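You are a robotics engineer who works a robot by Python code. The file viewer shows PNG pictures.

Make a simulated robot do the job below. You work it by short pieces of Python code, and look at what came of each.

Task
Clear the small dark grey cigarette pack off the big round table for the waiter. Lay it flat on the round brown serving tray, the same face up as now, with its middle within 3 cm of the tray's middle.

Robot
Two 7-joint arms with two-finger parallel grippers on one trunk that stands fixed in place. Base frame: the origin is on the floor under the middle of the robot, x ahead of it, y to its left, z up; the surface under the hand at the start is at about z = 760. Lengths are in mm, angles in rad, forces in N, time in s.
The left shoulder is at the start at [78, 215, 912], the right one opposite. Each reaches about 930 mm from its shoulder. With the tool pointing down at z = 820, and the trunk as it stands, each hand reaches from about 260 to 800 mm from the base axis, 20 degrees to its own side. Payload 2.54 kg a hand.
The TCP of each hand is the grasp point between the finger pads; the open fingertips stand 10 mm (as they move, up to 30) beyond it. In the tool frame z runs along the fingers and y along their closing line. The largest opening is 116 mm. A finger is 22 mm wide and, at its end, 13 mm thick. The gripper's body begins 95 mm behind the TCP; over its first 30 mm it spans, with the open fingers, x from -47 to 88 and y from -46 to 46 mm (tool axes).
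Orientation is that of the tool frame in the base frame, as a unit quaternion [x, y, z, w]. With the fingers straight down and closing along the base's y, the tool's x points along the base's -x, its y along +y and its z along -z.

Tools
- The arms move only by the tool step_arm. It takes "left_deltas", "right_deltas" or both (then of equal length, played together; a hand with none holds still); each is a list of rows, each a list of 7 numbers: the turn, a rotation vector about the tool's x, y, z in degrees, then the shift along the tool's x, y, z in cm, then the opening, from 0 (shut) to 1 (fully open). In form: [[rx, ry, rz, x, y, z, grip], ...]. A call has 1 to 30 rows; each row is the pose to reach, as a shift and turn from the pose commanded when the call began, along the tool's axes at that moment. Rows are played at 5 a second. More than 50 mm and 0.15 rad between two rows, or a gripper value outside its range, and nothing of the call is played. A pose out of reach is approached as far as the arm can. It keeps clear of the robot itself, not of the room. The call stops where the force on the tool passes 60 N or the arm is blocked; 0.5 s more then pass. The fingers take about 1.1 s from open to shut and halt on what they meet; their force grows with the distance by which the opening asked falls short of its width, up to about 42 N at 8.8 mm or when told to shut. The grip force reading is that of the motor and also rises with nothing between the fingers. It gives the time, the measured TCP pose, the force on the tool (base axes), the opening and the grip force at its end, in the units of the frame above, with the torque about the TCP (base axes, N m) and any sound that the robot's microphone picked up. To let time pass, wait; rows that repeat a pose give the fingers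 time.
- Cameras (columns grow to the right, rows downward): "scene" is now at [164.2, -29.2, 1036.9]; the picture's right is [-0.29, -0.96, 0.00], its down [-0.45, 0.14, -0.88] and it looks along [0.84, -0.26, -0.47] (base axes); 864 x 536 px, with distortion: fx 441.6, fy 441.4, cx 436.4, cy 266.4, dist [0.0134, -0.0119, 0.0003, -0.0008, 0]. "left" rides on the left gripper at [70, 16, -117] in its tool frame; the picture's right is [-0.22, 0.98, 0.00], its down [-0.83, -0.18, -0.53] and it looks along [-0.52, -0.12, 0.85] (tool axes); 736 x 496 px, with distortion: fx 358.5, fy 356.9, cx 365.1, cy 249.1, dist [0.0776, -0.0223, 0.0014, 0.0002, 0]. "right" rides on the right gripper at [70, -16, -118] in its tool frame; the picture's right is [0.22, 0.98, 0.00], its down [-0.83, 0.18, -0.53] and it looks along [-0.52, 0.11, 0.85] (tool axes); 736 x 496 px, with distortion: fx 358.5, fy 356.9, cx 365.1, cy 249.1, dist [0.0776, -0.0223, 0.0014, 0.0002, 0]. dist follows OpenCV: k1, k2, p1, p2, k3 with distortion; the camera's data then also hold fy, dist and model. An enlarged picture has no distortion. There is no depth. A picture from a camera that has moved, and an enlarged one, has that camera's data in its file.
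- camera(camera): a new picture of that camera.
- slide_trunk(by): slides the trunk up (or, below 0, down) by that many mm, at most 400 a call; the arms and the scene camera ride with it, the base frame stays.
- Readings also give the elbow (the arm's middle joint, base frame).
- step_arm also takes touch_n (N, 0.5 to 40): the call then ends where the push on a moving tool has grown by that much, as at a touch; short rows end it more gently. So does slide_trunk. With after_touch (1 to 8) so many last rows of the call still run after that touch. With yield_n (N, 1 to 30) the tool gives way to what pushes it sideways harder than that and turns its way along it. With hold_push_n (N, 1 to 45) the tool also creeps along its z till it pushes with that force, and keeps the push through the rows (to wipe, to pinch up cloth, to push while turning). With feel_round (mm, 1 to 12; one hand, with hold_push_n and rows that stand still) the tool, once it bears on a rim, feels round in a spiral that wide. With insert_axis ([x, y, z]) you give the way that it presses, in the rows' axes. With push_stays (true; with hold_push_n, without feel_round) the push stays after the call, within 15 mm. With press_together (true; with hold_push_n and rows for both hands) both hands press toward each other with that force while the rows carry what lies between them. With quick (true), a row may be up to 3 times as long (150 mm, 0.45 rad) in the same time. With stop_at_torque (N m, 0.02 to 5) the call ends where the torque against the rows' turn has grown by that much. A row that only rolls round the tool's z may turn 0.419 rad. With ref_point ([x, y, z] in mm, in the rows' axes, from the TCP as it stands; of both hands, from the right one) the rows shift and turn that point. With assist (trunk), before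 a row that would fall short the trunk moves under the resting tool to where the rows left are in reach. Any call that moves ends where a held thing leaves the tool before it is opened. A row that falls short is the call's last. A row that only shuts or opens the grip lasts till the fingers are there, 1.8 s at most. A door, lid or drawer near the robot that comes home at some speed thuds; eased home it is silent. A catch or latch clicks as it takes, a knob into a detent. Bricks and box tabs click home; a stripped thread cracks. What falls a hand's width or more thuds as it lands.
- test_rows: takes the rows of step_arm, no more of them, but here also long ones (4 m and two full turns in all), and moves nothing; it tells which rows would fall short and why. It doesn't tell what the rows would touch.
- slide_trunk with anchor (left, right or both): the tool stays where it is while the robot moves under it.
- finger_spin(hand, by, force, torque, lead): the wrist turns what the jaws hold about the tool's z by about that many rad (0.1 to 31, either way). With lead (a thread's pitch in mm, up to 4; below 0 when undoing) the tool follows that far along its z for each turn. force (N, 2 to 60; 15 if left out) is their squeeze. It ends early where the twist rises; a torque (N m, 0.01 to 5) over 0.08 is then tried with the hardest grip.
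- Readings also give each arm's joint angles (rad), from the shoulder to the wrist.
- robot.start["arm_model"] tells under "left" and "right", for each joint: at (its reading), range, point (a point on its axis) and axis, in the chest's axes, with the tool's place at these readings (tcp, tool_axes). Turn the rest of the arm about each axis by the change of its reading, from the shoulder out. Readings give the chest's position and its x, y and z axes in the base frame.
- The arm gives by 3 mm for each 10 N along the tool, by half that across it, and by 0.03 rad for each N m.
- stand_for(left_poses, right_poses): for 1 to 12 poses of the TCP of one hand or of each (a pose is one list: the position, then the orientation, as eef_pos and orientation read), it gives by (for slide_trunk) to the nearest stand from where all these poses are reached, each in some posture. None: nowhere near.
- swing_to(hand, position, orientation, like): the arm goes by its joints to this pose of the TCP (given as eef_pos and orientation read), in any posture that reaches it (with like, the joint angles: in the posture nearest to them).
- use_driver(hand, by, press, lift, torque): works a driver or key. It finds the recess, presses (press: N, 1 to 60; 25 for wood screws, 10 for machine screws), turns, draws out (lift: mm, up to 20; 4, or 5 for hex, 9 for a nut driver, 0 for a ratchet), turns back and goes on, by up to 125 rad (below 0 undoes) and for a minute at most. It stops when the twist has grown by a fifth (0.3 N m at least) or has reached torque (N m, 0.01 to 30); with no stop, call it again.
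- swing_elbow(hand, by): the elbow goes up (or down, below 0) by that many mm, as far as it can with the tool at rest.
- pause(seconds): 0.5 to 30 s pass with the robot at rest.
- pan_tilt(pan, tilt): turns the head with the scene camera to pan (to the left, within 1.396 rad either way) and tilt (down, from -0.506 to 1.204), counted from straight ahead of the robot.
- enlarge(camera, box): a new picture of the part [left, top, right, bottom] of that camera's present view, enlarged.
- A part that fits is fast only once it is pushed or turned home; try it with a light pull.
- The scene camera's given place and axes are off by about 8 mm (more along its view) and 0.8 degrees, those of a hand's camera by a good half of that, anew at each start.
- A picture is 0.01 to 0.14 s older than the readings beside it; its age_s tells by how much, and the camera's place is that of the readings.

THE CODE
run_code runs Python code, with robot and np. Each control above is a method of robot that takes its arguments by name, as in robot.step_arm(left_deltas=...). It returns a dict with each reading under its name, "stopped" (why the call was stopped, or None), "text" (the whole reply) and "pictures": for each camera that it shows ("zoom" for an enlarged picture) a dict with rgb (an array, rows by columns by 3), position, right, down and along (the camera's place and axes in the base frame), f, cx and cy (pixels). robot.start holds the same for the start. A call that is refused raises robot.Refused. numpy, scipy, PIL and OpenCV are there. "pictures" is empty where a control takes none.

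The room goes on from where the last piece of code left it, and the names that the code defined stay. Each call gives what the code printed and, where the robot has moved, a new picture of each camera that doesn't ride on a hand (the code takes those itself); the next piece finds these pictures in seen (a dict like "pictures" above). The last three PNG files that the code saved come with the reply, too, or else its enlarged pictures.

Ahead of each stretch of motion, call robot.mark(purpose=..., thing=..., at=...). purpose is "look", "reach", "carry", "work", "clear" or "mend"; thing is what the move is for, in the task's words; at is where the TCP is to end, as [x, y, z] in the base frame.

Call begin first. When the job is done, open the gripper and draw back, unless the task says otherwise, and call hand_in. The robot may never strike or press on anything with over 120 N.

Request:
begin()

```text
The code runs in /workdir/runs/start0.
t: 0.0
left_eef_pos: [481.6, 21.0, 1020.9]
left_orientation: [-0.001, 1.0, -0.001, 0.0]
left_ft_force: [0.3, 0.1, -0.6]
left_wrist_torque: [-0.02, -0.03, 0.0]
left_gripper_width: 116.1
left_gripper_force: 0.1
left_joint angles: [2.152, 0.3, -1.381, 1.349, -1.061, 2.011, -1.922]
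left_elbow: [361.4, 301.8, 1103.6]
right_eef_pos: [427.0, -366.2, 942.6]
right_orientation: [-0.001, 1.0, 0.0, 0.0]
right_ft_force: [-0.6, 0.0, -1.0]
right_wrist_torque: [0.01, -0.01, -0.01]
right_gripper_width: 116.1
right_gripper_force: 0.2
right_joint angles: [-0.112, 2.176, 0.473, 1.791, -0.904, 1.716, -2.69]
right_elbow: [118.7, -498.8, 1116.5]
trunk travel left (down, up): [-149.0, 140.0]
chest position: [47.5, 0.8, 911.8]
chest axes: [[1.0, 0.0002, 0.0], [-0.0002, 1.0, 0.0], [0.0, 0.0, 1.0]]
head pan, tilt: [-0.295, 0.489]
at 0 s; pictures: scene
```

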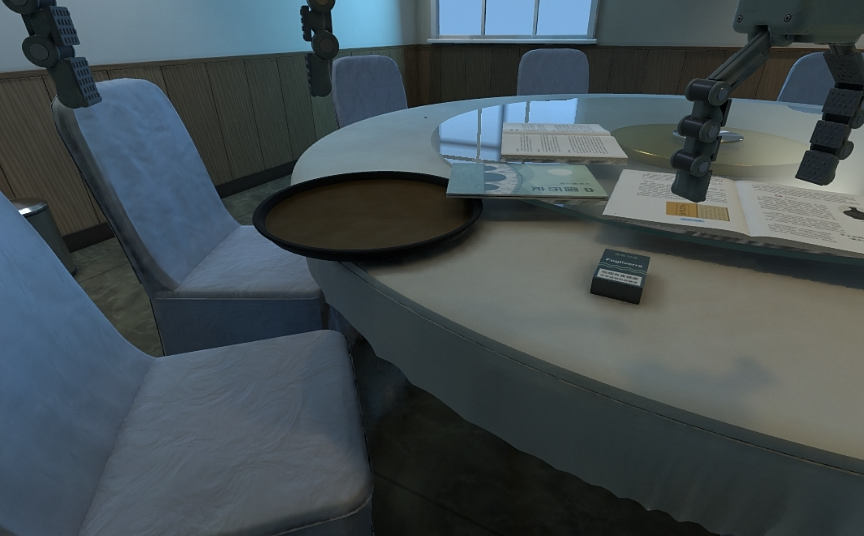

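```python
from PIL import Image
import cv2
print(robot.start.keys())
print({k:v for k,v in robot.start['pictures']['scene'].items() if k!='rgb'})
def sv(p,n): Image.fromarray(p['rgb']).save(n)
z1=robot.enlarge(camera='scene',box=[560,230,680,320])['pictures']['zoom']; sv(z1,'z1.png')
z2=robot.enlarge(camera='scene',box=[240,140,520,300])['pictures']['zoom']; sv(z2,'z2.png')
r0=robot.camera(camera='right')['pictures']['right']; sv(r0,'r0.png')
for p in (z1,z2,r0): print({k:v for k,v in p.items() if k!='rgb'},p['rgb'].shape)
```

```text
dict_keys(['stopped', 'text', 't', 'left_eef_pos', 'left_orientation', 'left_ft_force', 'left_wrist_torque', 'left_gripper_width', 'left_gripper_force', 'left_joint angles', 'left_elbow', 'right_eef_pos', 'right_orientation', 'right_ft_force', 'right_wrist_torque', 'right_gripper_width', 'right_gripper_force', 'right_joint angles', 'right_elbow', 'trunk travel left (down, up)', 'chest position', 'chest axes', 'head pan, tilt', 'pictures', 'arm_model'])
{'position': array([ 164.2,  -29.2, 1036.9]), 'right': array([-0.2908, -0.9568,  0.    ]), 'down': array([-0.4492,  0.1365, -0.883 ]), 'along': array([ 0.8448, -0.2568, -0.4694]), 'f': 441.6, 'cx': 436.4, 'cy': 266.4, 'fy': 441.4, 'dist': array([ 0.0134, -0.0119,  0.0003, -0.0008,  0.    ]), 'model': 'radial', 'age_s': 0.02}
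{'position': array([ 164.2,  -29.2, 1036.9]), 'right': array([-0.2908, -0.9568,  0.    ]), 'down': array([-0.4492,  0.1365, -0.883 ]), 'along': array([ 0.8448, -0.2568, -0.4694]), 'f': 2638.4, 'cx': -663.6, 'cy': 217.4, 'age_s': 0.02} (538, 864, 3)
{'position': array([ 164.2,  -29.2, 1036.9]), 'right': array([-0.2908, -0.9568,  0.    ]), 'down': array([-0.4492,  0.1365, -0.883 ]), 'along': array([ 0.8448, -0.2568, -0.4694]), 'f': 1365.9, 'cx': 605.3, 'cy': 412.1, 'age_s': 0.02} (538, 864, 3)
{'position': array([ 356.7, -380. , 1059.6]), 'right': array([-2.153e-01,  9.766e-01, -4.000e-04]), 'down': array([0.8258, 0.1822, 0.5337]), 'along': array([ 0.5212,  0.1145, -0.8457]), 'f': 358.5, 'cx': 365.1, 'cy': 249.1, 'fy': 356.9, 'dist': array([ 0.0776, -0.0223,  0.0014,  0.0002,  0.    ]), 'model': 'radial', 'age_s': 0.04} (496, 736, 3)
at 0 s; pictures: z1.png, z2.png, r0.png
```

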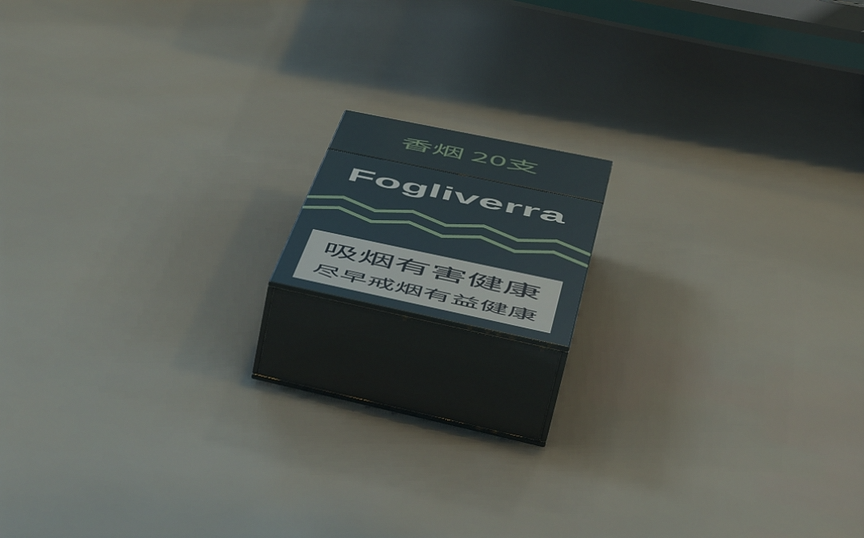

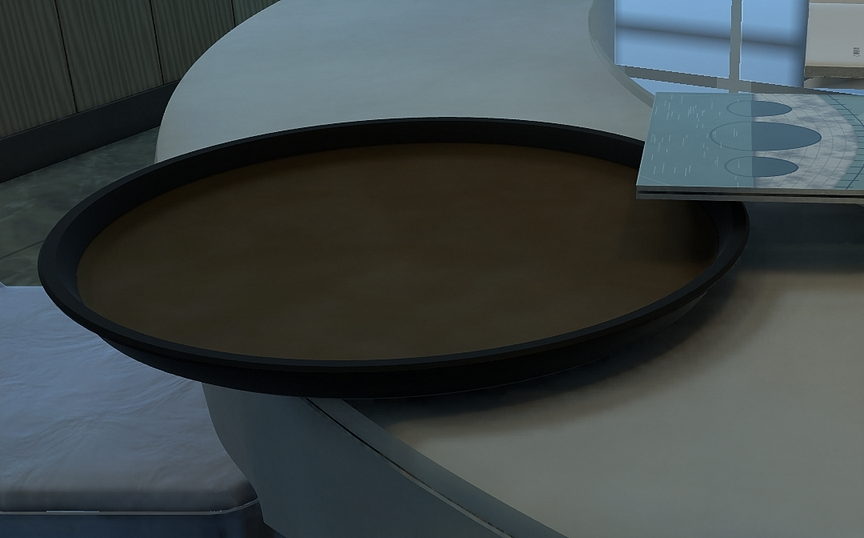

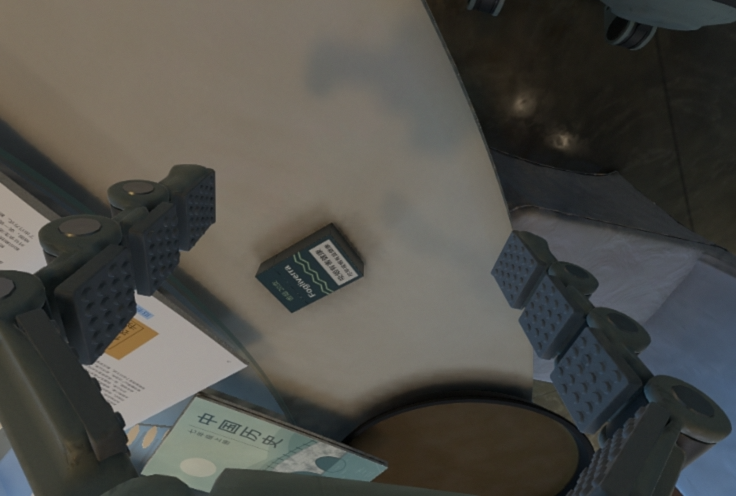

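```python
l0=robot.camera(camera='left')['pictures']['left']; sv(l0,'l0.png')
z3=robot.enlarge(camera='right',box=[240,210,380,325])['pictures']['zoom']; sv(z3,'z3.png')
for p in (l0,z3): print({k:v for k,v in p.items() if k!='rgb'},p['rgb'].shape)
print(robot.start['arm_model'])
```

```text
{'position': array([ 410.6,   35.7, 1136.5]), 'right': array([ 2.136e-01,  9.769e-01, -1.000e-04]), 'down': array([ 0.8261, -0.1805,  0.5339]), 'along': array([ 0.5215, -0.1141, -0.8455]), 'f': 358.5, 'cx': 365.1, 'cy': 249.1, 'fy': 356.9, 'dist': array([ 0.0776, -0.0223,  0.0014,  0.0002,  0.    ]), 'model': 'radial', 'age_s': 0.017} (496, 736, 3)
{'position': array([ 356.7, -380. , 1059.6]), 'right': array([-2.153e-01,  9.766e-01, -4.000e-04]), 'down': array([0.8258, 0.1822, 0.5337]), 'along': array([ 0.5212,  0.1145, -0.8457]), 'f': 1554.2, 'cx': 604.2, 'cy': 170.1, 'age_s': 0.04} (499, 736, 3)
{'left': {'at': [2.15147, 0.30107, -1.37968, 1.34914, -1.06186, 2.00992, -1.92143], 'range': [[-1.15192, 2.96706], [-0.40143, 2.56563], [-2.56563, 2.56563], [0.03491, 2.51327], [-2.86234, 2.86234], [-2.00713, 2.00713], [-3.00197, 3.00197]], 'point': [[30.0, 150.6, 0.0], [30.0, 215.0, 0.0], [113.8, 246.1, 55.0], [312.3, 300.0, 189.7], [361.1, 217.5, 244.9], [433.1, 21.1, 343.3], [433.1, 21.0, 288.3]], 'axis': [[0.0, -1.0, 0.0], [-0.5485, 0.0, 0.8361], [-0.7985, -0.2965, -0.5239], [0.5856, -0.1814, -0.79], [-0.3114, 0.8496, -0.4258], [0.9389, 0.3442, 0.0003], [-0.0005, 0.0006, 1.0]], 'slides': [False, False, False, False, False, False, False], 'tcp': [433.2, 20.9, 108.3], 'tool_axes': [[-1.0, -0.0008, -0.0005], [-0.0008, 1.0, -0.0006], [0.0005, -0.0006, -1.0]]}, 'right': {'at': [-0.11135, 2.17625, 0.47281, 1.79001, -0.9046, 1.71496, -2.69043], 'range': [[-1.15192, 2.96706], [-0.40143, 2.56563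], [-2.56563, 2.56563], [0.03491, 2.51327], [-2.86234, 2.86234], [-2.00713, 2.00713], [-3.00197, 3.00197]], 'point': [[30.0, -150.6, 0.0], [30.0, -215.0, 0.0], [36.6, -301.3, 59.4], [70.7, -497.6, 203.4], [172.8, -465.6, 231.3], [378.7, -365.7, 264.5], [378.7, -365.7, 209.5]], 'axis': [[0.0, -1.0, 0.0], [-0.9938, 0.0, 0.1112], [0.0633, -0.8223, 0.5656], [-0.3712, 0.5067, 0.7781], [0.8905, 0.4318, 0.1437], [-0.4363, 0.8998, 0.0001], [0.0, 0.0001, -1.0]], 'slides': [False, False, False, False, False, False, False], 'tcp': [378.7, -365.7, 29.5], 'tool_axes': [[-1.0, -0.0003, 0.0], [-0.0003, 1.0, 0.0001], [0.0, 0.0001, -1.0]]}}
at 0 s; pictures: l0.png, z3.png
```

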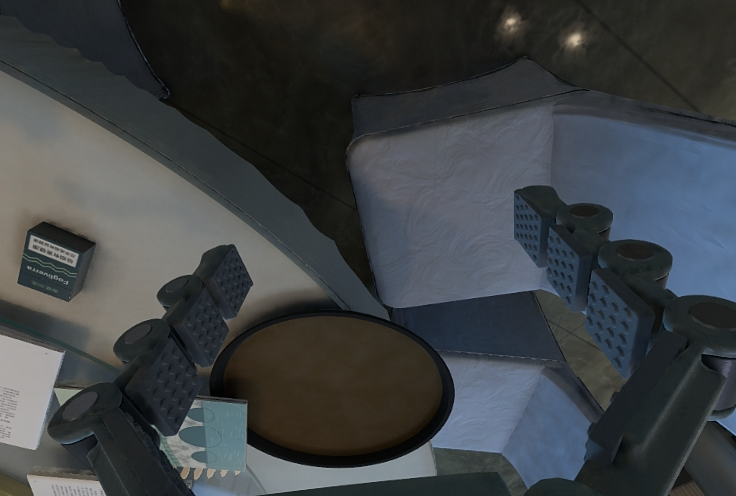

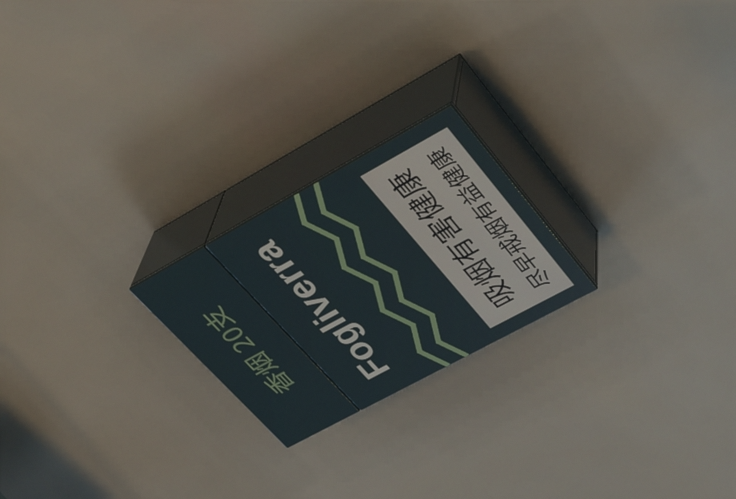

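```python
def ray(p,uv):
    uv=np.array(uv,float)
    if 'dist' in p:
        K=np.array([[p['f'],0,p['cx']],[0,p.get('fy',p['f']),p['cy']],[0,0,1]])
        x,y=cv2.undistortPoints(uv.reshape(1,1,2),K,np.array(p['dist'])).ravel()
    else:
        x=(uv[0]-p['cx'])/p['f']; y=(uv[1]-p['cy'])/p.get('fy',p['f'])
    d=x*p['right']+y*p['down']+p['along']
    return np.array(p['position'],float),d/np.linalg.norm(d)
def tri(rs):
    A=np.zeros((3,3));b=np.zeros(3)
    for o,d in rs:
        M=np.eye(3)-np.outer(d,d);A+=M;b+=M@o
    X=np.linalg.solve(A,b)
    return X,[round(float(np.linalg.norm(np.cross(X-o,d))),1) for o,d in rs]
def onz(p,uv,z):
    o,d=ray(p,uv); return o+d*(z-o[2])/d[2]
def proj(p,X):
    X=np.atleast_2d(X)-p['position']
    c=np.stack([X@p['right'],X@p['down'],X@p['along']],1)
    K=np.array([[p['f'],0,p['cx']],[0,p.get('fy',p['f']),p['cy']],[0,0,1]])
    return cv2.projectPoints(c,np.zeros(3),np.zeros(3),K,np.array(p.get('dist',np.zeros(5))))[0].reshape(-1,2)
np.set_printoptions(precision=1,suppress=True)
S=dict(TL=(346,110),TR=(612,161),BR=(569,348),BL=(269,283),BLb=(251,378),BRb=(545,446))
Rr=dict(TL=(288,447),TR=(131,289),BR=(454,105),BL=(597,289),BLb=(598,232),BRb=(461,54))
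for k in S:
    print(k,tri([ray(z1,S[k]),ray(z3,Rr[k])]), onz(z1,S[k],760 if k[-1]=='b' else 783), onz(z3,Rr[k],760 if k[-1]=='b' else 783))
z4=robot.enlarge(camera='left',box=[0,205,140,315])['pictures']['zoom']; sv(z4,'z4.png')
z5=robot.enlarge(camera='left',box=[190,290,480,485])['pictures']['zoom']; sv(z5,'z5.png')
```

```text
TL (array([ 613.9, -400.7,  782.3]), [4.6, 4.6]) [ 604.6 -397.3  783. ] [ 619.1 -399.1  783. ]
TR (array([ 575.3, -439.7,  782.1]), [4.7, 4.7]) [ 566.5 -436.3  783. ] [ 580.1 -438.1  783. ]
BR (array([ 514.3, -378.2,  780.7]), [5.2, 5.2]) [ 504.  -374.1  783. ] [ 518.4 -376.   783. ]
BL (array([ 553.9, -339.6,  780.4]), [5.2, 5.2]) [ 541.9 -334.9  783. ] [ 557.9 -337.4  783. ]
BLb (array([ 553.9, -339.4,  758.1]), [5.2, 5.2]) [ 543.5 -336.3  760. ] [ 558.4 -337.2  760. ]
BRb (array([ 514.5, -378.6,  758.2]), [5.2, 5.2]) [ 505.4 -375.8  760. ] [ 518.9 -376.3  760. ]
at 0 s; pictures: z4.png, z5.png
```

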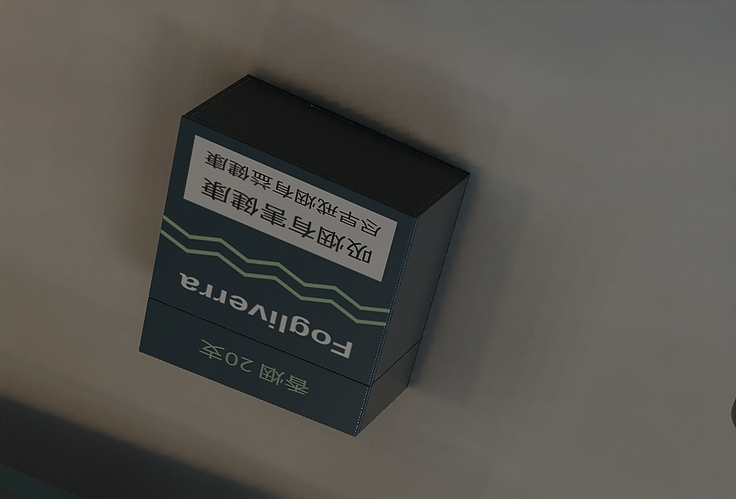

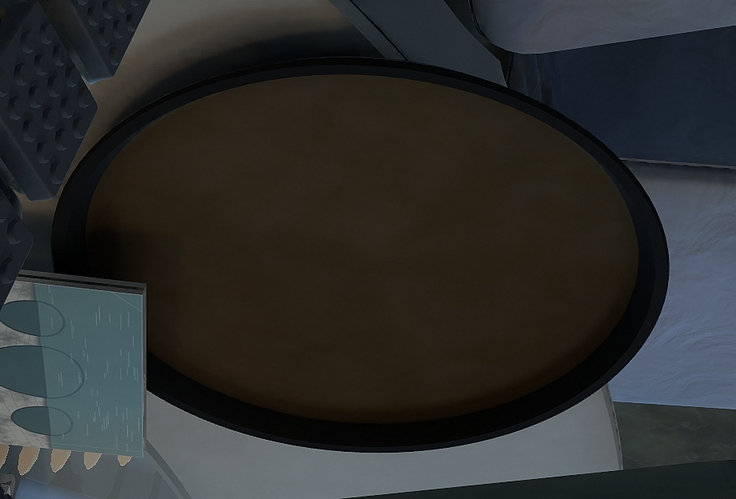

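```python
L=dict(TL=(355,436),TR=(139,351),BR=(182,116),BL=(417,217),BLb=(470,174),BRb=(248,74))
for k in S:
    print(k,tri([ray(z1,S[k]),ray(z3,Rr[k]),ray(z4,L[k])]),tri([ray(z3,Rr[k]),ray(z4,L[k])]), onz(z4,L[k],760 if k[-1]=='b' else 783))
from scipy.optimize import least_squares
def circ(P):
    P=np.array(P)[:,:2]
    A=np.c_[2*P,np.ones(len(P))];s=np.linalg.lstsq(A,(P**2).sum(1),rcond=None)[0]
    c=s[:2];r=np.sqrt(s[2]+c@c)
    return c,round(r,1),np.round(np.linalg.norm(P-c,axis=1)-r,1)
rimS=[(38,265),(60,219),(100,188),(160,161),(250,134),(350,120),(440,117),(540,123),(640,141),(749,225)]
rimL=[(52,245),(80,167),(160,96),(260,64),(350,57),(450,69),(540,101),(620,159),(669,262),(650,335),(606,385),(500,437),(380,452),(260,438),(150,385)]
for z in (770,780,785,790,800):
    print(z,circ([onz(z2,u,z) for u in rimS]),circ([onz(z5,u,z) for u in rimL]))
sc=robot.start['pictures']['scene']
edge=[(345,265),(400,295),(480,340),(600,392),(750,432),(850,455),(295,170),(340,128),(420,106),(520,96)]
print(circ([onz(sc,u,760) for u in edge]))
def br(p,n,g=0.5):
    Image.fromarray((255*(p['rgb']/255.)**g).astype(np.uint8)).save(n)
br(z2,'a.png');br(z5,'b.png');br(sc,'c.png')
```

```text
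TL (array([ 628.1, -403.8,  772. ]), [10.2, 4.2, 6.8]) (array([ 633.1, -400.2,  769.3]), [0.7, 0.7]) [ 625.6 -384.7  783. ]
TR (array([ 588.9, -444.6,  770.9]), [10.3, 4.1, 6.9]) (array([ 594. , -441.7,  767.3]), [1.0, 1.0]) [ 587.2 -422.4  783. ]
BR (array([ 524.7, -380.3,  771.4]), [10.5, 4.5, 7.5]) (array([ 529.2, -376.2,  769.1]), [2.3, 2.3]) [ 527.  -362.3  783. ]
BL (array([ 564.7, -340.2,  771.9]), [10.2, 4.5, 7.0]) (array([ 569. , -335.7,  770.5]), [1.7, 1.7]) [ 565.2 -324.2  783. ]
BLb (array([ 564.8, -340.2,  749.3]), [10.3, 4.6, 7.2]) (array([ 569. , -335.7,  748. ]), [2.1, 2.1]) [ 566.2 -325.7  760. ]
BRb (array([ 524.8, -380.6,  748.5]), [10.5, 4.5, 7.6]) (array([ 529.3, -376.6,  745.9]), [2.5, 2.5]) [ 527.4 -363.4  760. ]
770 (array([ 912.2, -136.5]), np.float64(196.2), array([ 2.5, -1.5, -2.1, -2.4,  2.8,  2.7, -0.1, -2. , -0.4,  0.4])) (array([ 912.3, -125.1]), np.float64(195.4), array([-0.3, -0.7,  2.5,  2.1,  1.4,  0.5, -0.9, -2.7, -2.5, -0.9,  1.2,
        3.2,  1.6,  1.5, -6.1]))
780 (array([ 884.1, -132.5]), np.float64(188.8), array([ 2.4, -1.4, -2. , -2.4,  2.7,  2.6, -0.1, -1.9, -0.4,  0.4])) (array([ 898.6, -120.7]), np.float64(190.1), array([-0.3, -0.7,  2.5,  2. ,  1.4,  0.5, -0.9, -2.6, -2.4, -0.9,  1.2,
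        3.1,  1.5,  1.5, -5.9]))
785 (array([ 870.1, -130.5]), np.float64(185.2), array([ 2.3, -1.4, -1.9, -2.3,  2.7,  2.5, -0.1, -1.9, -0.4,  0.4])) (array([ 891.8, -118.5]), np.float64(187.4), array([-0.3, -0.7,  2.4,  2. ,  1.3,  0.5, -0.9, -2.6, -2.4, -0.9,  1.1,
        3.1,  1.5,  1.4, -5.9]))
790 (array([ 856.1, -128.5]), np.float64(181.5), array([ 2.3, -1.4, -1.9, -2.3,  2.6,  2.5, -0.1, -1.9, -0.4,  0.4])) (array([ 884.9, -116.3]), np.float64(184.7), array([-0.3, -0.7,  2.4,  2. ,  1.3,  0.5, -0.9, -2.5, -2.3, -0.9,  1.1,
        3. ,  1.5,  1.4, -5.8]))
800 (array([ 828.1, -124.4]), np.float64(174.1), array([ 2.2, -1.3, -1.8, -2.2,  2.5,  2.4, -0. , -1.8, -0.4,  0.4])) (array([ 871.2, -111.9]), np.float64(179.4), array([-0.3, -0.7,  2.3,  1.9,  1.3,  0.4, -0.8, -2.5, -2.3, -0.9,  1.1,
        2.9,  1.4,  1.4, -5.6]))
(array([ 1111.6, -1115.1]), np.float64(1113.9), array([ 13.7,   4. ,   7.8,   7.8,  -7.9, -15.5,  -5.5,  -8.2,  -2.9,
         6.3]))
at 0 s; pictures: a.png, b.png, c.png
```

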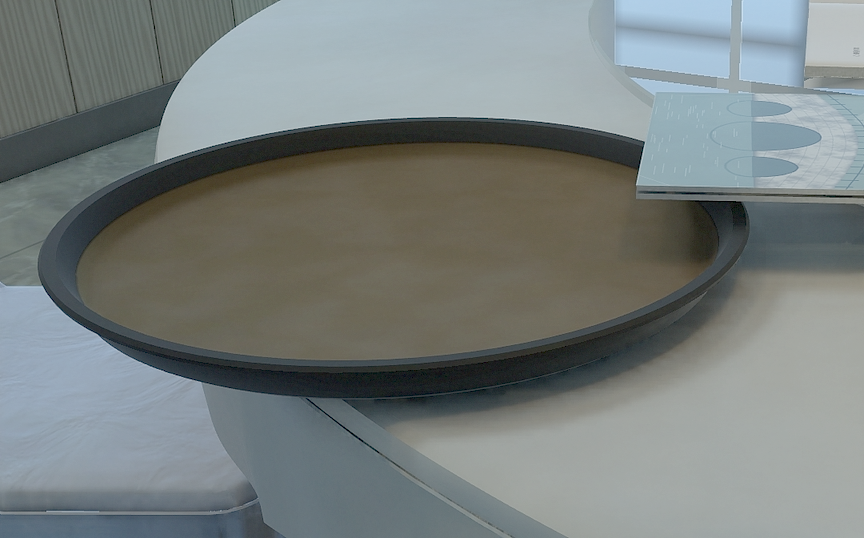

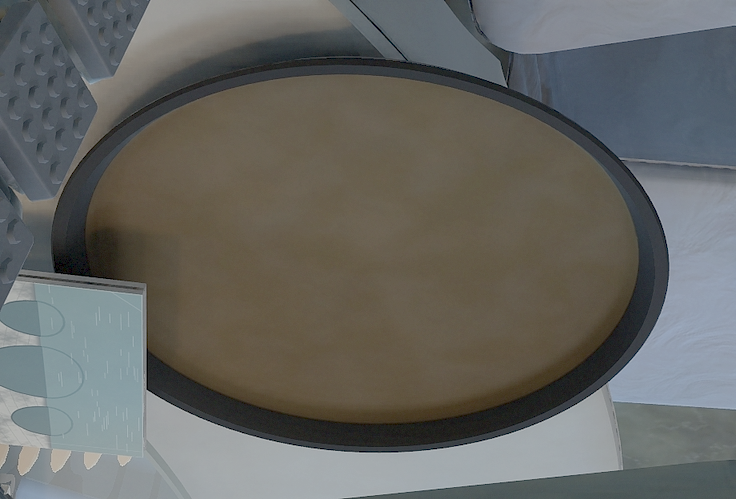

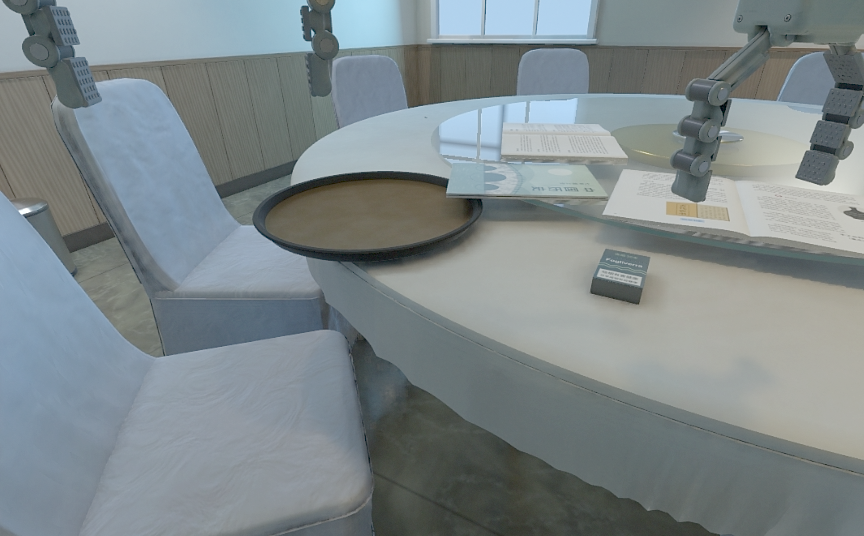

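```python
from scipy.spatial.transform import Rotation as Rot, Slerp
np.set_printoptions(precision=2,suppress=True)
def ori(yaw,tilt):
    y,t=np.radians([yaw,tilt]); h=np.array([np.cos(y),np.sin(y),0]); up=np.array([0,0,1.])
    z=h*np.sin(t)-up*np.cos(t); x=h*np.cos(t)+up*np.sin(t)
    return Rot.from_matrix(np.c_[x,np.cross(z,x),z])
am=robot.start['arm_model']['right']; chest=np.array(robot.start['chest position'])
def fk(q,pts=False):
    T=np.eye(4);P=[]
    for i in range(7):
        a=np.array(am['axis'][i]);a/=np.linalg.norm(a);p=np.array(am['point'][i])
        P.append(T[:3,:3]@p+T[:3,3]+chest)
        R=Rot.from_rotvec(a*(q[i]-am['at'][i])).as_matrix();M=np.eye(4);M[:3,:3]=R;M[:3,3]=p-R@p;T=T@M
    o=(T[:3,:3]@np.array(am['tcp'])+T[:3,3]+chest,Rot.from_matrix(T[:3,:3]@np.array(am['tool_axes']).T))
    return o+(np.array(P),) if pts else o
q0=np.array(robot.start['right_joint angles'])
for e in (0.035,0.1,0.2,0.3,0.5,0.7,0.9):
    q=q0.copy();q[3]=e;P=fk(q,True)[2];print(e,np.linalg.norm(P[5]-P[1]))
for t in (30,35,40,45,50,55,60):
    for x in (912,930):
        r=robot.stand_for(right_poses=[[x,-128,782]+list(ori(6,t).as_quat())])
        w=np.array([x,-128,782])-235*ori(6,t).as_matrix()[:,2]
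        print(t,x,round(np.linalg.norm(w-[77.5,-214.2,911.8])),r['text'][:150].replace('\n',' | '))
```

```text
0.035 690.5725825980968
0.1 691.1161054302564
0.2 690.5273278702264
0.3 688.2129528322504
0.5 678.434865370414
0.7 661.8796070184601
0.9 638.7127107125656
30 912 725 by: None
30 930 743 by: None
35 912 707 by: None
35 930 725 by: None
40 912 690 by: None
40 930 708 by: None
45 912 674 by: None
45 930 692 by: None
50 912 659 by: None
50 930 677 by: None
55 912 646 by: 0.0
55 930 664 by: None
60 912 636 by: 0.0
60 930 653 by: 0.0
at 0 s; pictures: scene
```

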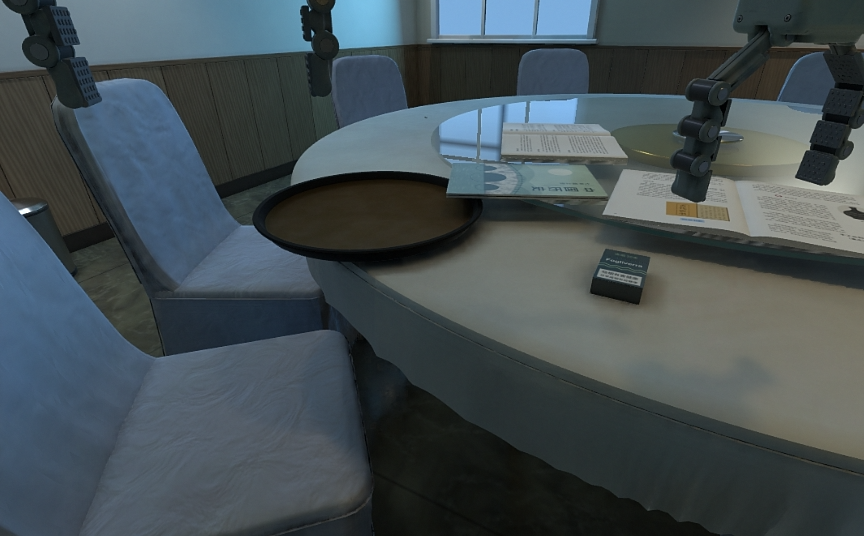

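```python
cur=robot.start
def pose(r=None):
    r=r or cur
    return np.array(r['right_eef_pos'],float),Rot.from_quat(r['right_orientation'])
def rows_of(way,base=None):
    p0,R0=base or pose()
    return [list(np.degrees((R0.inv()*R).as_rotvec()))+list(R0.inv().apply(np.array(p)-p0)/10)+[g] for p,R,g in way]
p0,R0=pose()
for t in (45,50,55):
    way=[]
    for s in np.linspace(0,1,9)[1:]:
        way.append((p0+(np.array([520,-335,850])-p0)*s,ori(-45,t*s)*Rot.from_euler('z',-225*(1-s),degrees=True),1))
    way+=[([560,-375,780],ori(-45,t),1),([560,-370,860],ori(-45,t),1),([700,-200,880],ori(-10,t),1),([870,-128,840],ori(6,t),1),([890,-128,785],ori(6,t),1),([900,-128,785],ori(6,t),1),([910,-128,785],ori(6,t),1),([920,-128,785],ori(6,t),1),([935,-128,785],ori(6,t),1)]
    print(t,robot.test_rows(right_deltas=rows_of(way))['text'])
z6=robot.enlarge(camera='scene',box=[430,140,670,240])['pictures']['zoom']; br(z6,'a.png',.7)
z7=robot.enlarge(camera='left',box=[0,320,270,496])['pictures']['zoom']; br(z7,'b.png',.7)
z8=robot.enlarge(camera='right',box=[170,330,420,496])['pictures']['zoom']; br(z8,'c.png',.7)
```

```text
45 right hand would fall short: row 7, 8, 9, 10, 11, 12, 13, 14, 15, 16, 17 (row 7: joint 6, 7 at its end (1 is at the shoulder); short by 8.0 mm and 2.199 rad; no clear posture reaches the last pose from here; it does with the tool turned by [0.052, -0.524, 0.0] rad about the base axes; with assist the robot looks for a place from which the rows are in reach)
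50 right hand would fall short: row 7, 8, 9, 10, 11, 12, 13, 14, 15, 16, 17 (row 7: joint 6, 7 at its end (1 is at the shoulder); short by 6.0 mm and 2.199 rad; another posture of the arm reaches the last pose; with assist the robot looks for a place from which the rows are in reach)
55 right hand would fall short: row 7, 8, 9, 10, 11, 12, 13, 14, 15, 16, 17 (row 7: joint 6, 7 at its end (1 is at the shoulder); short by 7.0 mm and 2.182 rad; another posture of the arm reaches the last pose; with assist the robot looks for a place from which the rows are in reach)
at 0 s; pictures: scene, a.png, b.png, c.png
```

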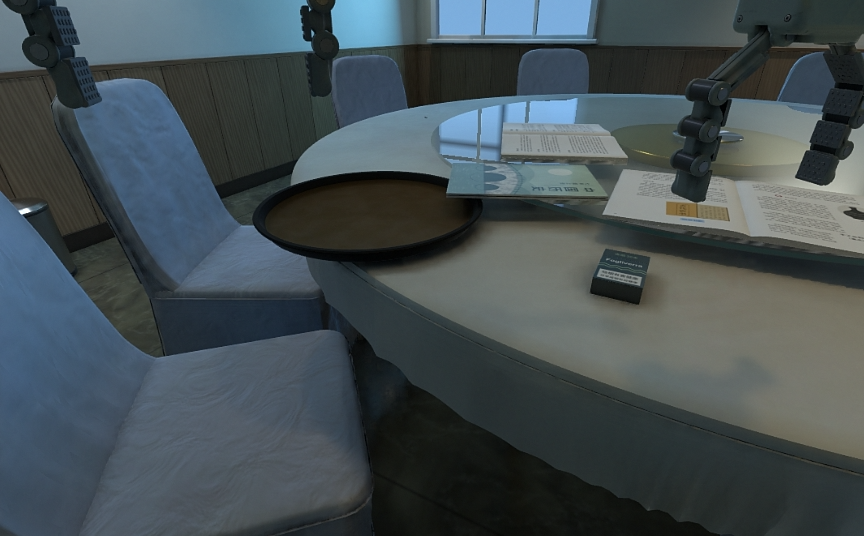

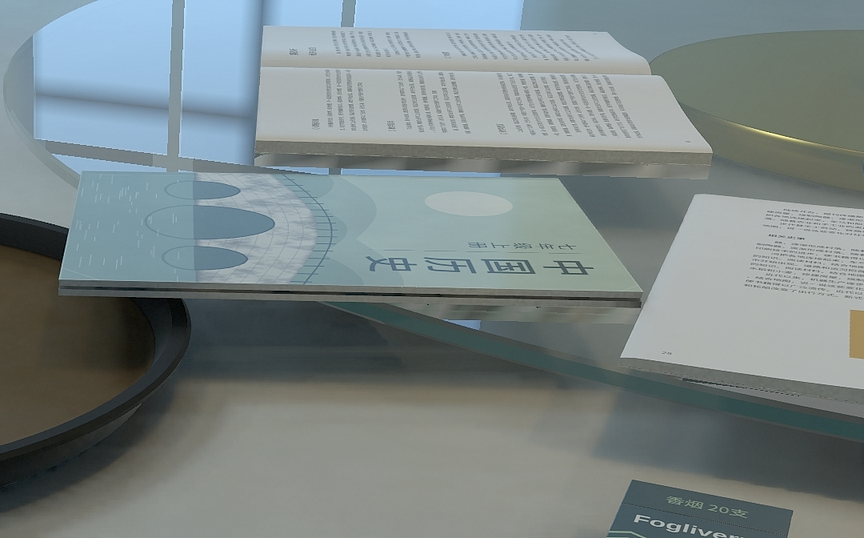

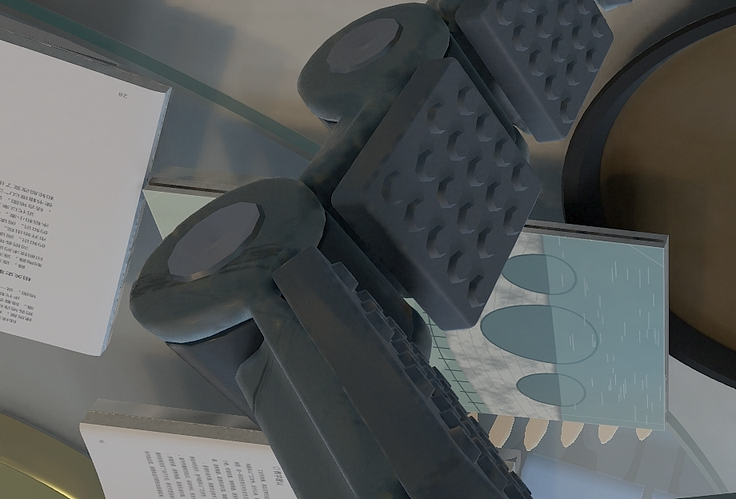

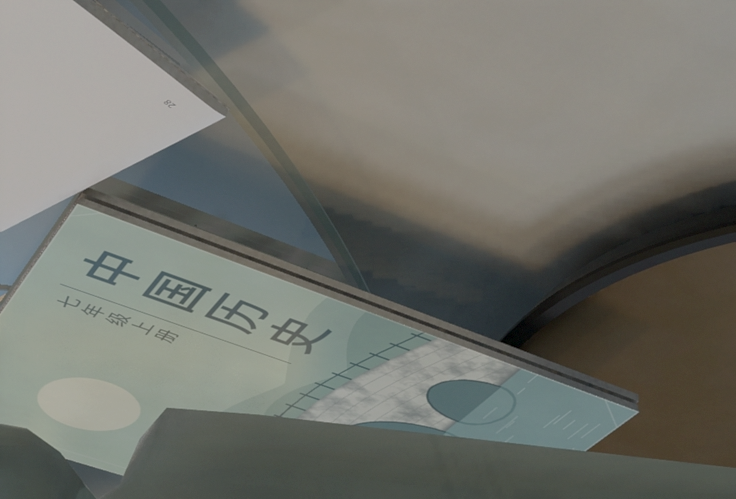

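```python
def rows_of(way,base=None):
    p0,R0=base or pose(); out=[];prev=np.zeros(3)
    for p,R,g in way:
        v=(R0.inv()*R).as_rotvec(); n=np.linalg.norm(v)
        if n>1e-6:
            v2=v-2*np.pi*v/n
            if np.linalg.norm(v2-prev)<np.linalg.norm(v-prev): v=v2
        prev=v
        out.append([float(a) for a in list(np.degrees(v))+list(R0.inv().apply(np.array(p)-p0)/10)+[g]])
    return out
for t in (45,50,55):
    way=[]
    for s in np.linspace(0,1,9)[1:]:
        way.append((p0+(np.array([520,-335,850])-p0)*s,ori(-45,t*s)*Rot.from_euler('z',-225*(1-s),degrees=True),1))
    way+=[([560,-375,780],ori(-45,t),1),([560,-370,860],ori(-45,t),1),([700,-200,880],ori(-10,t),1),([870,-128,840],ori(6,t),1),([890,-128,785],ori(6,t),1),([900,-128,785],ori(6,t),1),([910,-128,785],ori(6,t),1),([920,-128,785],ori(6,t),1),([935,-128,785],ori(6,t),1)]
    print(t,robot.test_rows(right_deltas=rows_of(way))['text'])
# bundle
obs=[]
for k in S: obs+=[(k,'s',z1,S[k]),(k,'r',z3,Rr[k]),(k,'l',z4,L[k])]
obs+=[('bk1','s',z6,(59,281)),('bk1','l',z7,(668,249)),('bk1','r',z8,(638,411)),
('bk2','s',z6,(641,292)),('bk2','l',z7,(142,191)),('bk2','r',z8,(77,204)),
('bk3','s',z6,(82,172)),('bk3','l',z7,(665,430)),
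('pg','s',z6,(621,357)),('pg','l',z7,(166,93)),('pg','r',z8,(226,117)),
('n28','s',z6,(667,353)),('n28','l',z7,(124,96)),('n28','r',z8,(170,104)),
('pg2','s',z6,(695,195)),('pg2','l',z7,(101,356)),
('sun','s',z6,(469,204)),('sun','r',z8,(89,403))]
def corr(p,e):
    B=np.c_[p['right'],p['down'],p['along']]; U,_,V=np.linalg.svd(B);B=U@V
    B2=B@Rot.from_rotvec(np.radians(e[3:])).as_matrix()
    q=dict(p);q['position']=p['position']+B@e[:3];q['right'],q['down'],q['along']=B2.T
    return q
def packpts(v):
    x,y,z,a,l,w,h=v;u=np.array([np.cos(a),np.sin(a),0]);s=np.array([-np.sin(a),np.cos(a),0]);c=np.array([x,y,z]);H=np.array([0,0,h]);d={}
    for k,i,j in (('TL',1,1),('TR',1,-1),('BR',-1,-1),('BL',-1,1)):
        d[k+'b']=c+i*u*l/2+j*s*w/2;d[k]=d[k+'b']+H
    return d
rims=[('s',z2,rimS),('l',z5,rimL[:-1])]
def bundle(obs,rims):
    pk0=np.array([575,-390,755,-np.pi/4,87,55,23.]);pp=packpts(pk0)
    names=sorted({o[0] for o in obs}-set(pp))
    X0=[tri([ray(o[2],o[3]) for o in obs if o[0]==n])[0] for n in names]
    sig=np.r_[[4,4,7],[.5]*3,[2.5,2.5,4],[.3]*3,[2.5,2.5,4],[.3]*3]
    def un(v):
        E=dict(s=v[:6],r=v[6:12],l=v[12:18]);P=packpts(v[18:25]);P.update(zip(names,v[29:].reshape(-1,3)));return E,P,v[25:29]
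    def f(v):
        E,P,T=un(v);r=list(v[:18]/sig)
        for n,c,p,uv in obs:
            r+=list((proj(corr(p,E[c]),P[n])[0]-uv)/p['f']/0.0015)
        for c,p,us in rims:
            q=corr(p,E[c]);r+=[(np.linalg.norm(onz(q,u,T[2])[:2]-T[:2])-T[3])/2.5 for u in us]
        return np.array(r)
    s=least_squares(f,np.r_[np.zeros(18),pk0,912,-128,770,195,np.ravel(X0)],x_scale='jac')
    sd=np.sqrt(np.diag(np.linalg.inv(s.jac.T@s.jac)))
    E,P,T=un(s.x)
    print('rms',np.sqrt(np.mean(s.fun**2)),E);print('pack',s.x[18:25],np.degrees(s.x[21]),sd[18:25]);print('tray',T,sd[25:29]);print({n:P[n] for n in names})
    return E,P,T,s.x[18:25]
E,P,T,pk=bundle(obs,rims)
```

```text
45 right hand would fall short: row 12, 13, 14, 15, 16, 17 (row 12: joint 1, 2 at its end (1 is at the shoulder); short by 108.0 mm and 0.175 rad; no clear posture reaches the last pose from here; it does with the tool turned by [0.052, -0.524, 0.0] rad about the base axes; with assist the robot looks for a place from which the rows are in reach)
50 right hand would fall short: row 12, 13, 14, 15, 16, 17 (row 12: joint 1, 2 at its end (1 is at the shoulder); short by 96.0 mm and 0.157 rad; another posture of the arm reaches the last pose; with assist the robot looks for a place from which the rows are in reach)
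55 right hand would fall short: row 12, 13, 14, 15, 16, 17 (row 12: joint 1, 2 at its end (1 is at the shoulder); short by 83.0 mm and 0.14 rad; another posture of the arm reaches the last pose; with assist the robot looks for a place from which the rows are in reach)
rms 0.5067493832904929 {'s': array([-5.07, -6.02,  6.7 , -0.25, -0.24,  0.23]), 'r': array([-1.6 , -0.73,  4.27,  0.04, -0.02, -0.09]), 'l': array([-0.49, -2.41, -4.27,  0.38, -0.52, -0.16])}
pack [ 573.04 -389.06  753.5    -0.79   88.13   55.87   22.42] -45.03907055589759 [3.07 2.96 3.76 0.   1.   0.57 0.5 ]
tray [ 889.32 -125.07  780.3   188.92] [7.95 3.06 5.54 2.99]
{'bk1': array([ 842.94, -244.12,  799.17]), 'bk2': array([ 743.74, -486.56,  800.61]), 'bk3': array([1008.19, -312.24,  801.57]), 'n28': array([ 683.25, -454.57,  797.92]), 'pg': array([ 686.65, -435.13,  797.08]), 'pg2': array([ 871.53, -610.16,  798.47]), 'sun': array([ 888.58, -484.97,  800.08])}
at 0 s; pictures: scene
```

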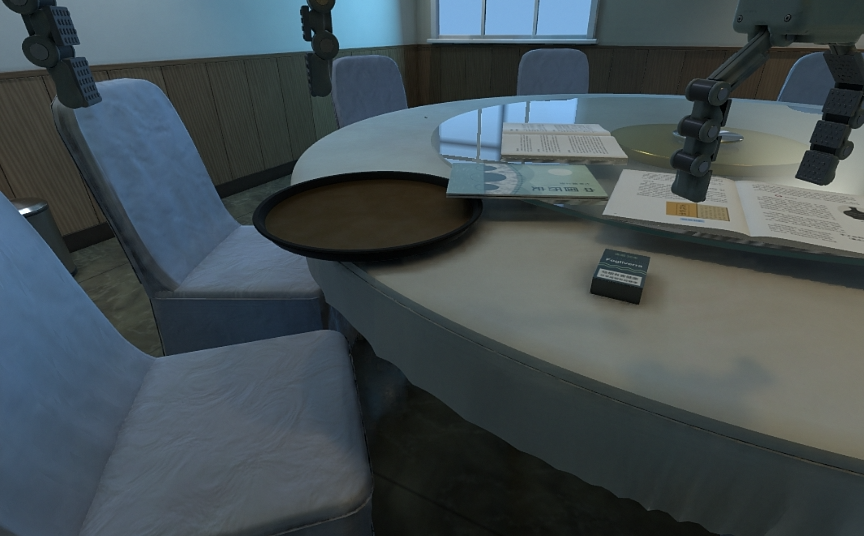

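```python
lim=np.array(am['range'])
def ik(p,R,qi,ez=None,w=0.0):
    def f(q):
        a,b,Pp=fk(q,True);r=list(a-p)+list(300*(b*R.inv()).as_rotvec())
        if ez is not None:r.append(0.2*(Pp[3][2]-ez))
        return np.r_[r,w*(q-qi)]
    s=least_squares(f,np.clip(qi,lim[:,0]+1e-3,lim[:,1]-1e-3),bounds=(lim[:,0],lim[:,1]));return s.x,np.linalg.norm(s.fun[:6])
rng=np.random.default_rng(0)
Rg=ori(-45,50)
pre=np.array([512,-328,860.])
sols={}
for ez in (900,960,1020,1080):
    out=[]
    for i in range(25):
        q,e=ik(pre,Rg,rng.uniform(lim[:,0],lim[:,1]),ez)
        if e<.5 and abs(fk(q,True)[2][3][2]-ez)<3 and not any(np.abs(q-o).max()<.05 for o in out): out.append(q)
    sols[ez]=out
    for q in out: print(ez,q,fk(q,True)[2][3])
for ez in (930,980,1020):
    out=[]
    for i in range(20):
        q,e=ik(np.array([875,-126,786]),ori(6,50),rng.uniform(lim[:,0],lim[:,1]),ez)
        if e<.5 and abs(fk(q,True)[2][3][2]-ez)<3 and not any(np.abs(q-o).max()<.05 for o in out): out.append(q)
    for q in out: print('place',ez,q,fk(q,True)[2][3])
for t in (40,43,45,48,50):
    print(t,[(x,robot.stand_for(right_poses=[[x,-126,786]+list(ori(6,t).as_quat())])['by']) for x in (855,865,875,885,895,905)])
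```

```text
960 [ 1.83  1.07 -1.51  2.29 -2.15  2.    1.76] [ 256.14 -511.95  960.  ]
1020 [ 2.21  1.04 -1.93  2.29  1.11 -1.83 -1.28] [ 236.55 -507.27 1020.  ]
1020 [ 2.21  1.04 -1.93  2.29 -2.03  1.83  1.87] [ 236.55 -507.26 1020.  ]
1020 [-0.94  2.1   1.21  2.29 -2.03  1.83  1.87] [ 236.56 -507.26 1020.  ]
1020 [-0.94  2.1   1.21  2.29  1.11 -1.83 -1.28] [ 236.55 -507.27 1020.  ]
1080 [ 2.51  0.94 -2.28  2.29 -1.93  1.65  1.95] [ 216.35 -488.65 1080.  ]
1080 [ 2.51  0.94 -2.28  2.29  1.21 -1.65 -1.19] [ 216.34 -488.65 1080.  ]
1080 [-0.63  2.2   0.86  2.29  1.21 -1.65 -1.19] [ 216.34 -488.65 1080.  ]
1080 [-0.63  2.2   0.86  2.29 -1.93  1.65  1.95] [ 216.35 -488.65 1080.  ]
place 930 [ 1.63  0.39 -1.61  1.01  1.09 -0.86 -2.42] [ 408.69 -327.65  930.  ]
place 930 [ 1.63  0.39 -1.6   1.01 -2.05  0.86  0.72] [ 408.69 -327.64  930.  ]
place 980 [ 1.8   0.35 -1.97  1.01 -1.81  0.7   0.8 ] [ 405.51 -317.41  980.  ]
place 980 [ 1.8   0.35 -1.97  1.01  1.34 -0.7  -2.34] [ 405.5  -317.42  980.  ]
place 1020 [ 1.93  0.27 -2.28  1.01  1.58 -0.55 -2.31] [ 401.25 -294.03 1020.  ]
place 1020 [ 1.93  0.27 -2.28  1.01 -1.56  0.55  0.83] [ 401.25 -294.02 1020.  ]
40 [(855, 0.0), (865, 0.0), (875, 0.0), (885, None), (895, None), (905, None)]
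43 [(855, 0.0), (865, 0.0), (875, 0.0), (885, 0.0), (895, None), (905, None)]
45 [(855, 0.0), (865, 0.0), (875, 0.0), (885, 0.0), (895, None), (905, None)]
48 [(855, 0.0), (865, 0.0), (875, 0.0), (885, 0.0), (895, 0.0), (905, None)]
50 [(855, 0.0), (865, 0.0), (875, 0.0), (885, 0.0), (895, 0.0), (905, 0.0)]
at 0 s; pictures: scene
```

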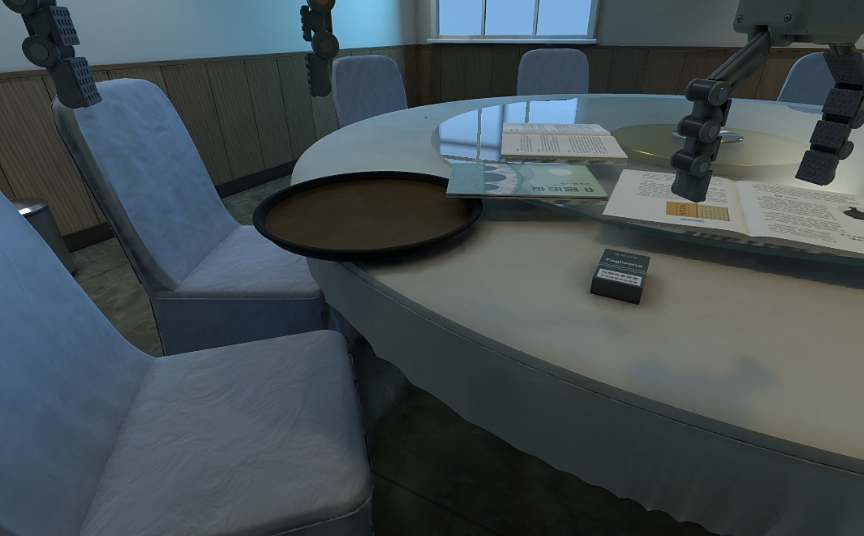

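```python
Rg=ori(-45,48)
pre=np.array([522,-338,850.])
for ez,qi in ((1020,[2.21,1.04,-1.93,2.29,-2.03,1.83,1.87]),(1060,[2.21,1.04,-1.93,2.29,-2.03,1.83,1.87]),(1020,[2.21,1.04,-1.93,2.29,1.11,-1.83,-1.28])):
    q1,e=ik(pre,Rg,np.array(qi),ez);print(q1,e)
    for s in np.linspace(0,1,11):
        a,b,Pp=fk(q0+(q1-q0)*s,True);print(round(s,1),a.round(),'z',b.as_matrix()[:,2],'cam',(a+b.apply([70,-16,-118])).round(),'wr',Pp[5].round(),'el',Pp[3].round())
```

```text
[ 2.23  1.06 -1.99  2.25 -2.03  1.77  1.83] 3.753988832369028e-13
0.0 [ 426. -365.  941.] z [-0.  0. -1.] cam [ 356. -381. 1059.] wr [ 426. -365. 1176.] el [ 118. -497. 1115.]
0.1 [ 403. -426.  920.] z [ 0.04 -0.01 -1.  ] cam [ 331. -401. 1035.] wr [ 395. -423. 1155.] el [  76. -520. 1083.]
0.2 [ 386. -463.  886.] z [ 0.06 -0.   -1.  ] cam [ 332. -409. 1001.] wr [ 373. -463. 1120.] el [  51. -539. 1041.]
0.3 [ 382. -476.  846.] z [ 0.07  0.01 -1.  ] cam [ 355. -409.  963.] wr [ 366. -479. 1080.] el [  44. -553.  996.]
0.4 [ 392. -469.  809.] z [ 0.08  0.01 -1.  ] cam [ 392. -400.  928.] wr [ 373. -473. 1043.] el [  56. -561.  955.]
0.5 [ 412. -447.  782.] z [ 0.1  -0.01 -0.99] cam [ 434. -383.  903.] wr [ 388. -446. 1016.] el [  82. -564.  926.]
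0.6 [ 438. -417.  770.] z [ 0.14 -0.06 -0.99] cam [ 474. -361.  891.] wr [ 405. -402. 1002.] el [ 118. -562.  911.]
0.7 [ 465. -386.  771.] z [ 0.2  -0.15 -0.97] cam [ 505. -338.  894.] wr [ 416. -350.  998.] el [ 158. -555.  915.]
0.8 [ 489. -360.  786.] z [ 0.3  -0.27 -0.92] cam [ 522. -318.  913.] wr [ 418. -297. 1001.] el [ 194. -544.  936.]
0.9 [ 508. -343.  813.] z [ 0.41 -0.4  -0.82] cam [ 522. -304.  944.] wr [ 411. -249. 1005.] el [ 220. -529.  972.]
1.0 [ 522. -338.  850.] z [ 0.53 -0.53 -0.67] cam [ 504. -298.  981.] wr [ 398. -215. 1007.] el [ 230. -510. 1020.]
[ 2.44  0.99 -2.24  2.25 -1.96  1.65  1.89] 3.553574777914472e-13
0.0 [ 426. -365.  941.] z [-0.  0. -1.] cam [ 356. -381. 1059.] wr [ 426. -365. 1176.] el [ 118. -497. 1115.]
0.1 [ 403. -427.  918.] z [ 0.05  0.01 -1.  ] cam [ 330. -403. 1033.] wr [ 392. -428. 1153.] el [  73. -522. 1080.]
0.2 [ 388. -462.  880.] z [ 0.07  0.04 -1.  ] cam [ 333. -411.  997.] wr [ 371. -470. 1115.] el [  47. -541. 1035.]
0.3 [ 387. -469.  837.] z [ 0.09  0.07 -0.99] cam [ 359. -407.  957.] wr [ 366. -485. 1071.] el [  44. -555.  987.]
0.4 [ 401. -453.  799.] z [ 0.1   0.08 -0.99] cam [ 399. -393.  923.] wr [ 377. -473. 1032.] el [  60. -563.  946.]
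0.5 [ 425. -423.  774.] z [ 0.12  0.07 -0.99] cam [ 444. -368.  899.] wr [ 396. -439. 1007.] el [  92. -564.  919.]
0.6 [ 452. -386.  764.] z [ 0.16  0.01 -0.99] cam [ 484. -338.  889.] wr [ 414. -388.  996.] el [ 133. -560.  912.]
0.7 [ 476. -353.  768.] z [ 0.22 -0.09 -0.97] cam [ 513. -310.  894.] wr [ 424. -332.  996.] el [ 173. -551.  925.]
0.8 [ 497. -330.  783.] z [ 0.32 -0.22 -0.92] cam [ 527. -292.  913.] wr [ 423. -279. 1000.] el [ 205. -537.  957.]
0.9 [ 513. -325.  811.] z [ 0.43 -0.37 -0.82] cam [ 525. -288.  943.] wr [ 413. -237. 1004.] el [ 222. -520. 1005.]
1.0 [ 522. -338.  850.] z [ 0.53 -0.53 -0.67] cam [ 504. -298.  981.] wr [ 398. -215. 1007.] el [ 219. -499. 1060.]
[ 2.23  1.06 -1.99  2.25  1.11 -1.77 -1.31] 3.6608783134129013e-13
0.0 [ 426. -365.  941.] z [-0.  0. -1.] cam [ 356. -381. 1059.] wr [ 426. -365. 1176.] el [ 118. -497. 1115.]
0.1 [ 453. -332.  947.] z [ 0.25  0.39 -0.89] cam [ 354. -372. 1034.] wr [ 395. -423. 1155.] el [  76. -520. 1083.]
0.2 [ 489. -309.  986.] z [ 0.49  0.65 -0.57] cam [ 368. -355. 1035.] wr [ 373. -463. 1120.] el [  51. -539. 1041.]
0.3 [ 525. -311. 1038.] z [ 0.67  0.72 -0.18] cam [ 393. -346. 1059.] wr [ 366. -479. 1080.] el [  44. -553.  996.]
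0.4 [ 560. -334. 1075.] z [0.8  0.59 0.13] cam [ 423. -353. 1086.] wr [ 373. -473. 1043.] el [  56. -561.  955.]
0.5 [ 597. -357. 1077.] z [0.89 0.38 0.26] cam [ 461. -365. 1100.] wr [ 388. -446. 1016.] el [  82. -564.  926.]
0.6 [ 632. -358. 1043.] z [0.97 0.19 0.18] cam [ 503. -365. 1091.] wr [ 405. -402. 1002.] el [ 118. -562.  911.]
0.7 [ 651. -335.  986.] z [ 1.    0.06 -0.05] cam [ 537. -347. 1064.] wr [ 416. -350.  998.] el [ 158. -555.  915.]
0.8 [ 639. -309.  920.] z [ 0.94 -0.05 -0.34] cam [ 552. -318. 1027.] wr [ 418. -297. 1001.] el [ 194. -544.  936.]
0.9 [ 594. -306.  868.] z [ 0.77 -0.24 -0.59] cam [ 540. -297.  995.] wr [ 411. -249. 1005.] el [ 220. -529.  972.]
1.0 [ 522. -338.  850.] z [ 0.53 -0.53 -0.67] cam [ 504. -298.  981.] wr [ 399. -215. 1007.] el [ 230. -510. 1020.]
at 0 s; pictures: none, as the robot has not moved
```

```python
pre=np.array([522,-338,860.])
q1,e=ik(pre,Rg,np.array([2.21,1.04,-1.93,2.29,1.11,-1.83,-1.28]),1020)
robot.mark(purpose='reach',thing='cigarette pack',at=[560,-376,782])
try:
    cur=robot.swing_to(hand='right',position=pre.tolist(),orientation=Rg.as_quat().tolist(),like=q1.tolist())
    print(cur['text'])
    r1=robot.camera(camera='right')['pictures']['right']; br(r1,'r1.png',.7)
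except robot.Refused as ex: print('refused',ex)
```

```text
t: 5.4
left_eef_pos: [481.3, 20.9, 1021.2]
left_orientation: [0.0, 1.0, -0.001, 0.001]
left_ft_force: [-0.2, 0.0, 0.9]
left_wrist_torque: [-0.02, 0.0, -0.01]
left_gripper_width: 116.1
left_gripper_force: 0.0
left_joint angles: [2.152, 0.302, -1.382, 1.349, -1.061, 2.009, -1.922]
left_elbow: [361.4, 301.8, 1103.6]
right_eef_pos: [520.6, -339.2, 861.3]
right_orientation: [0.844, -0.349, 0.377, 0.154]
right_ft_force: [-0.1, 1.1, 0.0]
right_wrist_torque: [0.0, 0.03, 0.01]
right_gripper_width: 116.1
right_gripper_force: 0.2
right_joint angles: [2.321, 1.044, -2.063, 2.241, 1.155, -1.738, -1.304]
right_elbow: [225.1, -509.9, 1035.2]
trunk travel left (down, up): [-149.0, 140.0]
chest position: [47.3, 0.8, 912.1]
chest axes: [[1.0, 0.0, 0.0003], [0.0, 1.0, 0.0001], [-0.0003, -0.0001, 1.0]]
head pan, tilt: [-0.295, 0.489]
at 5 s; pictures: scene, r1.png
```

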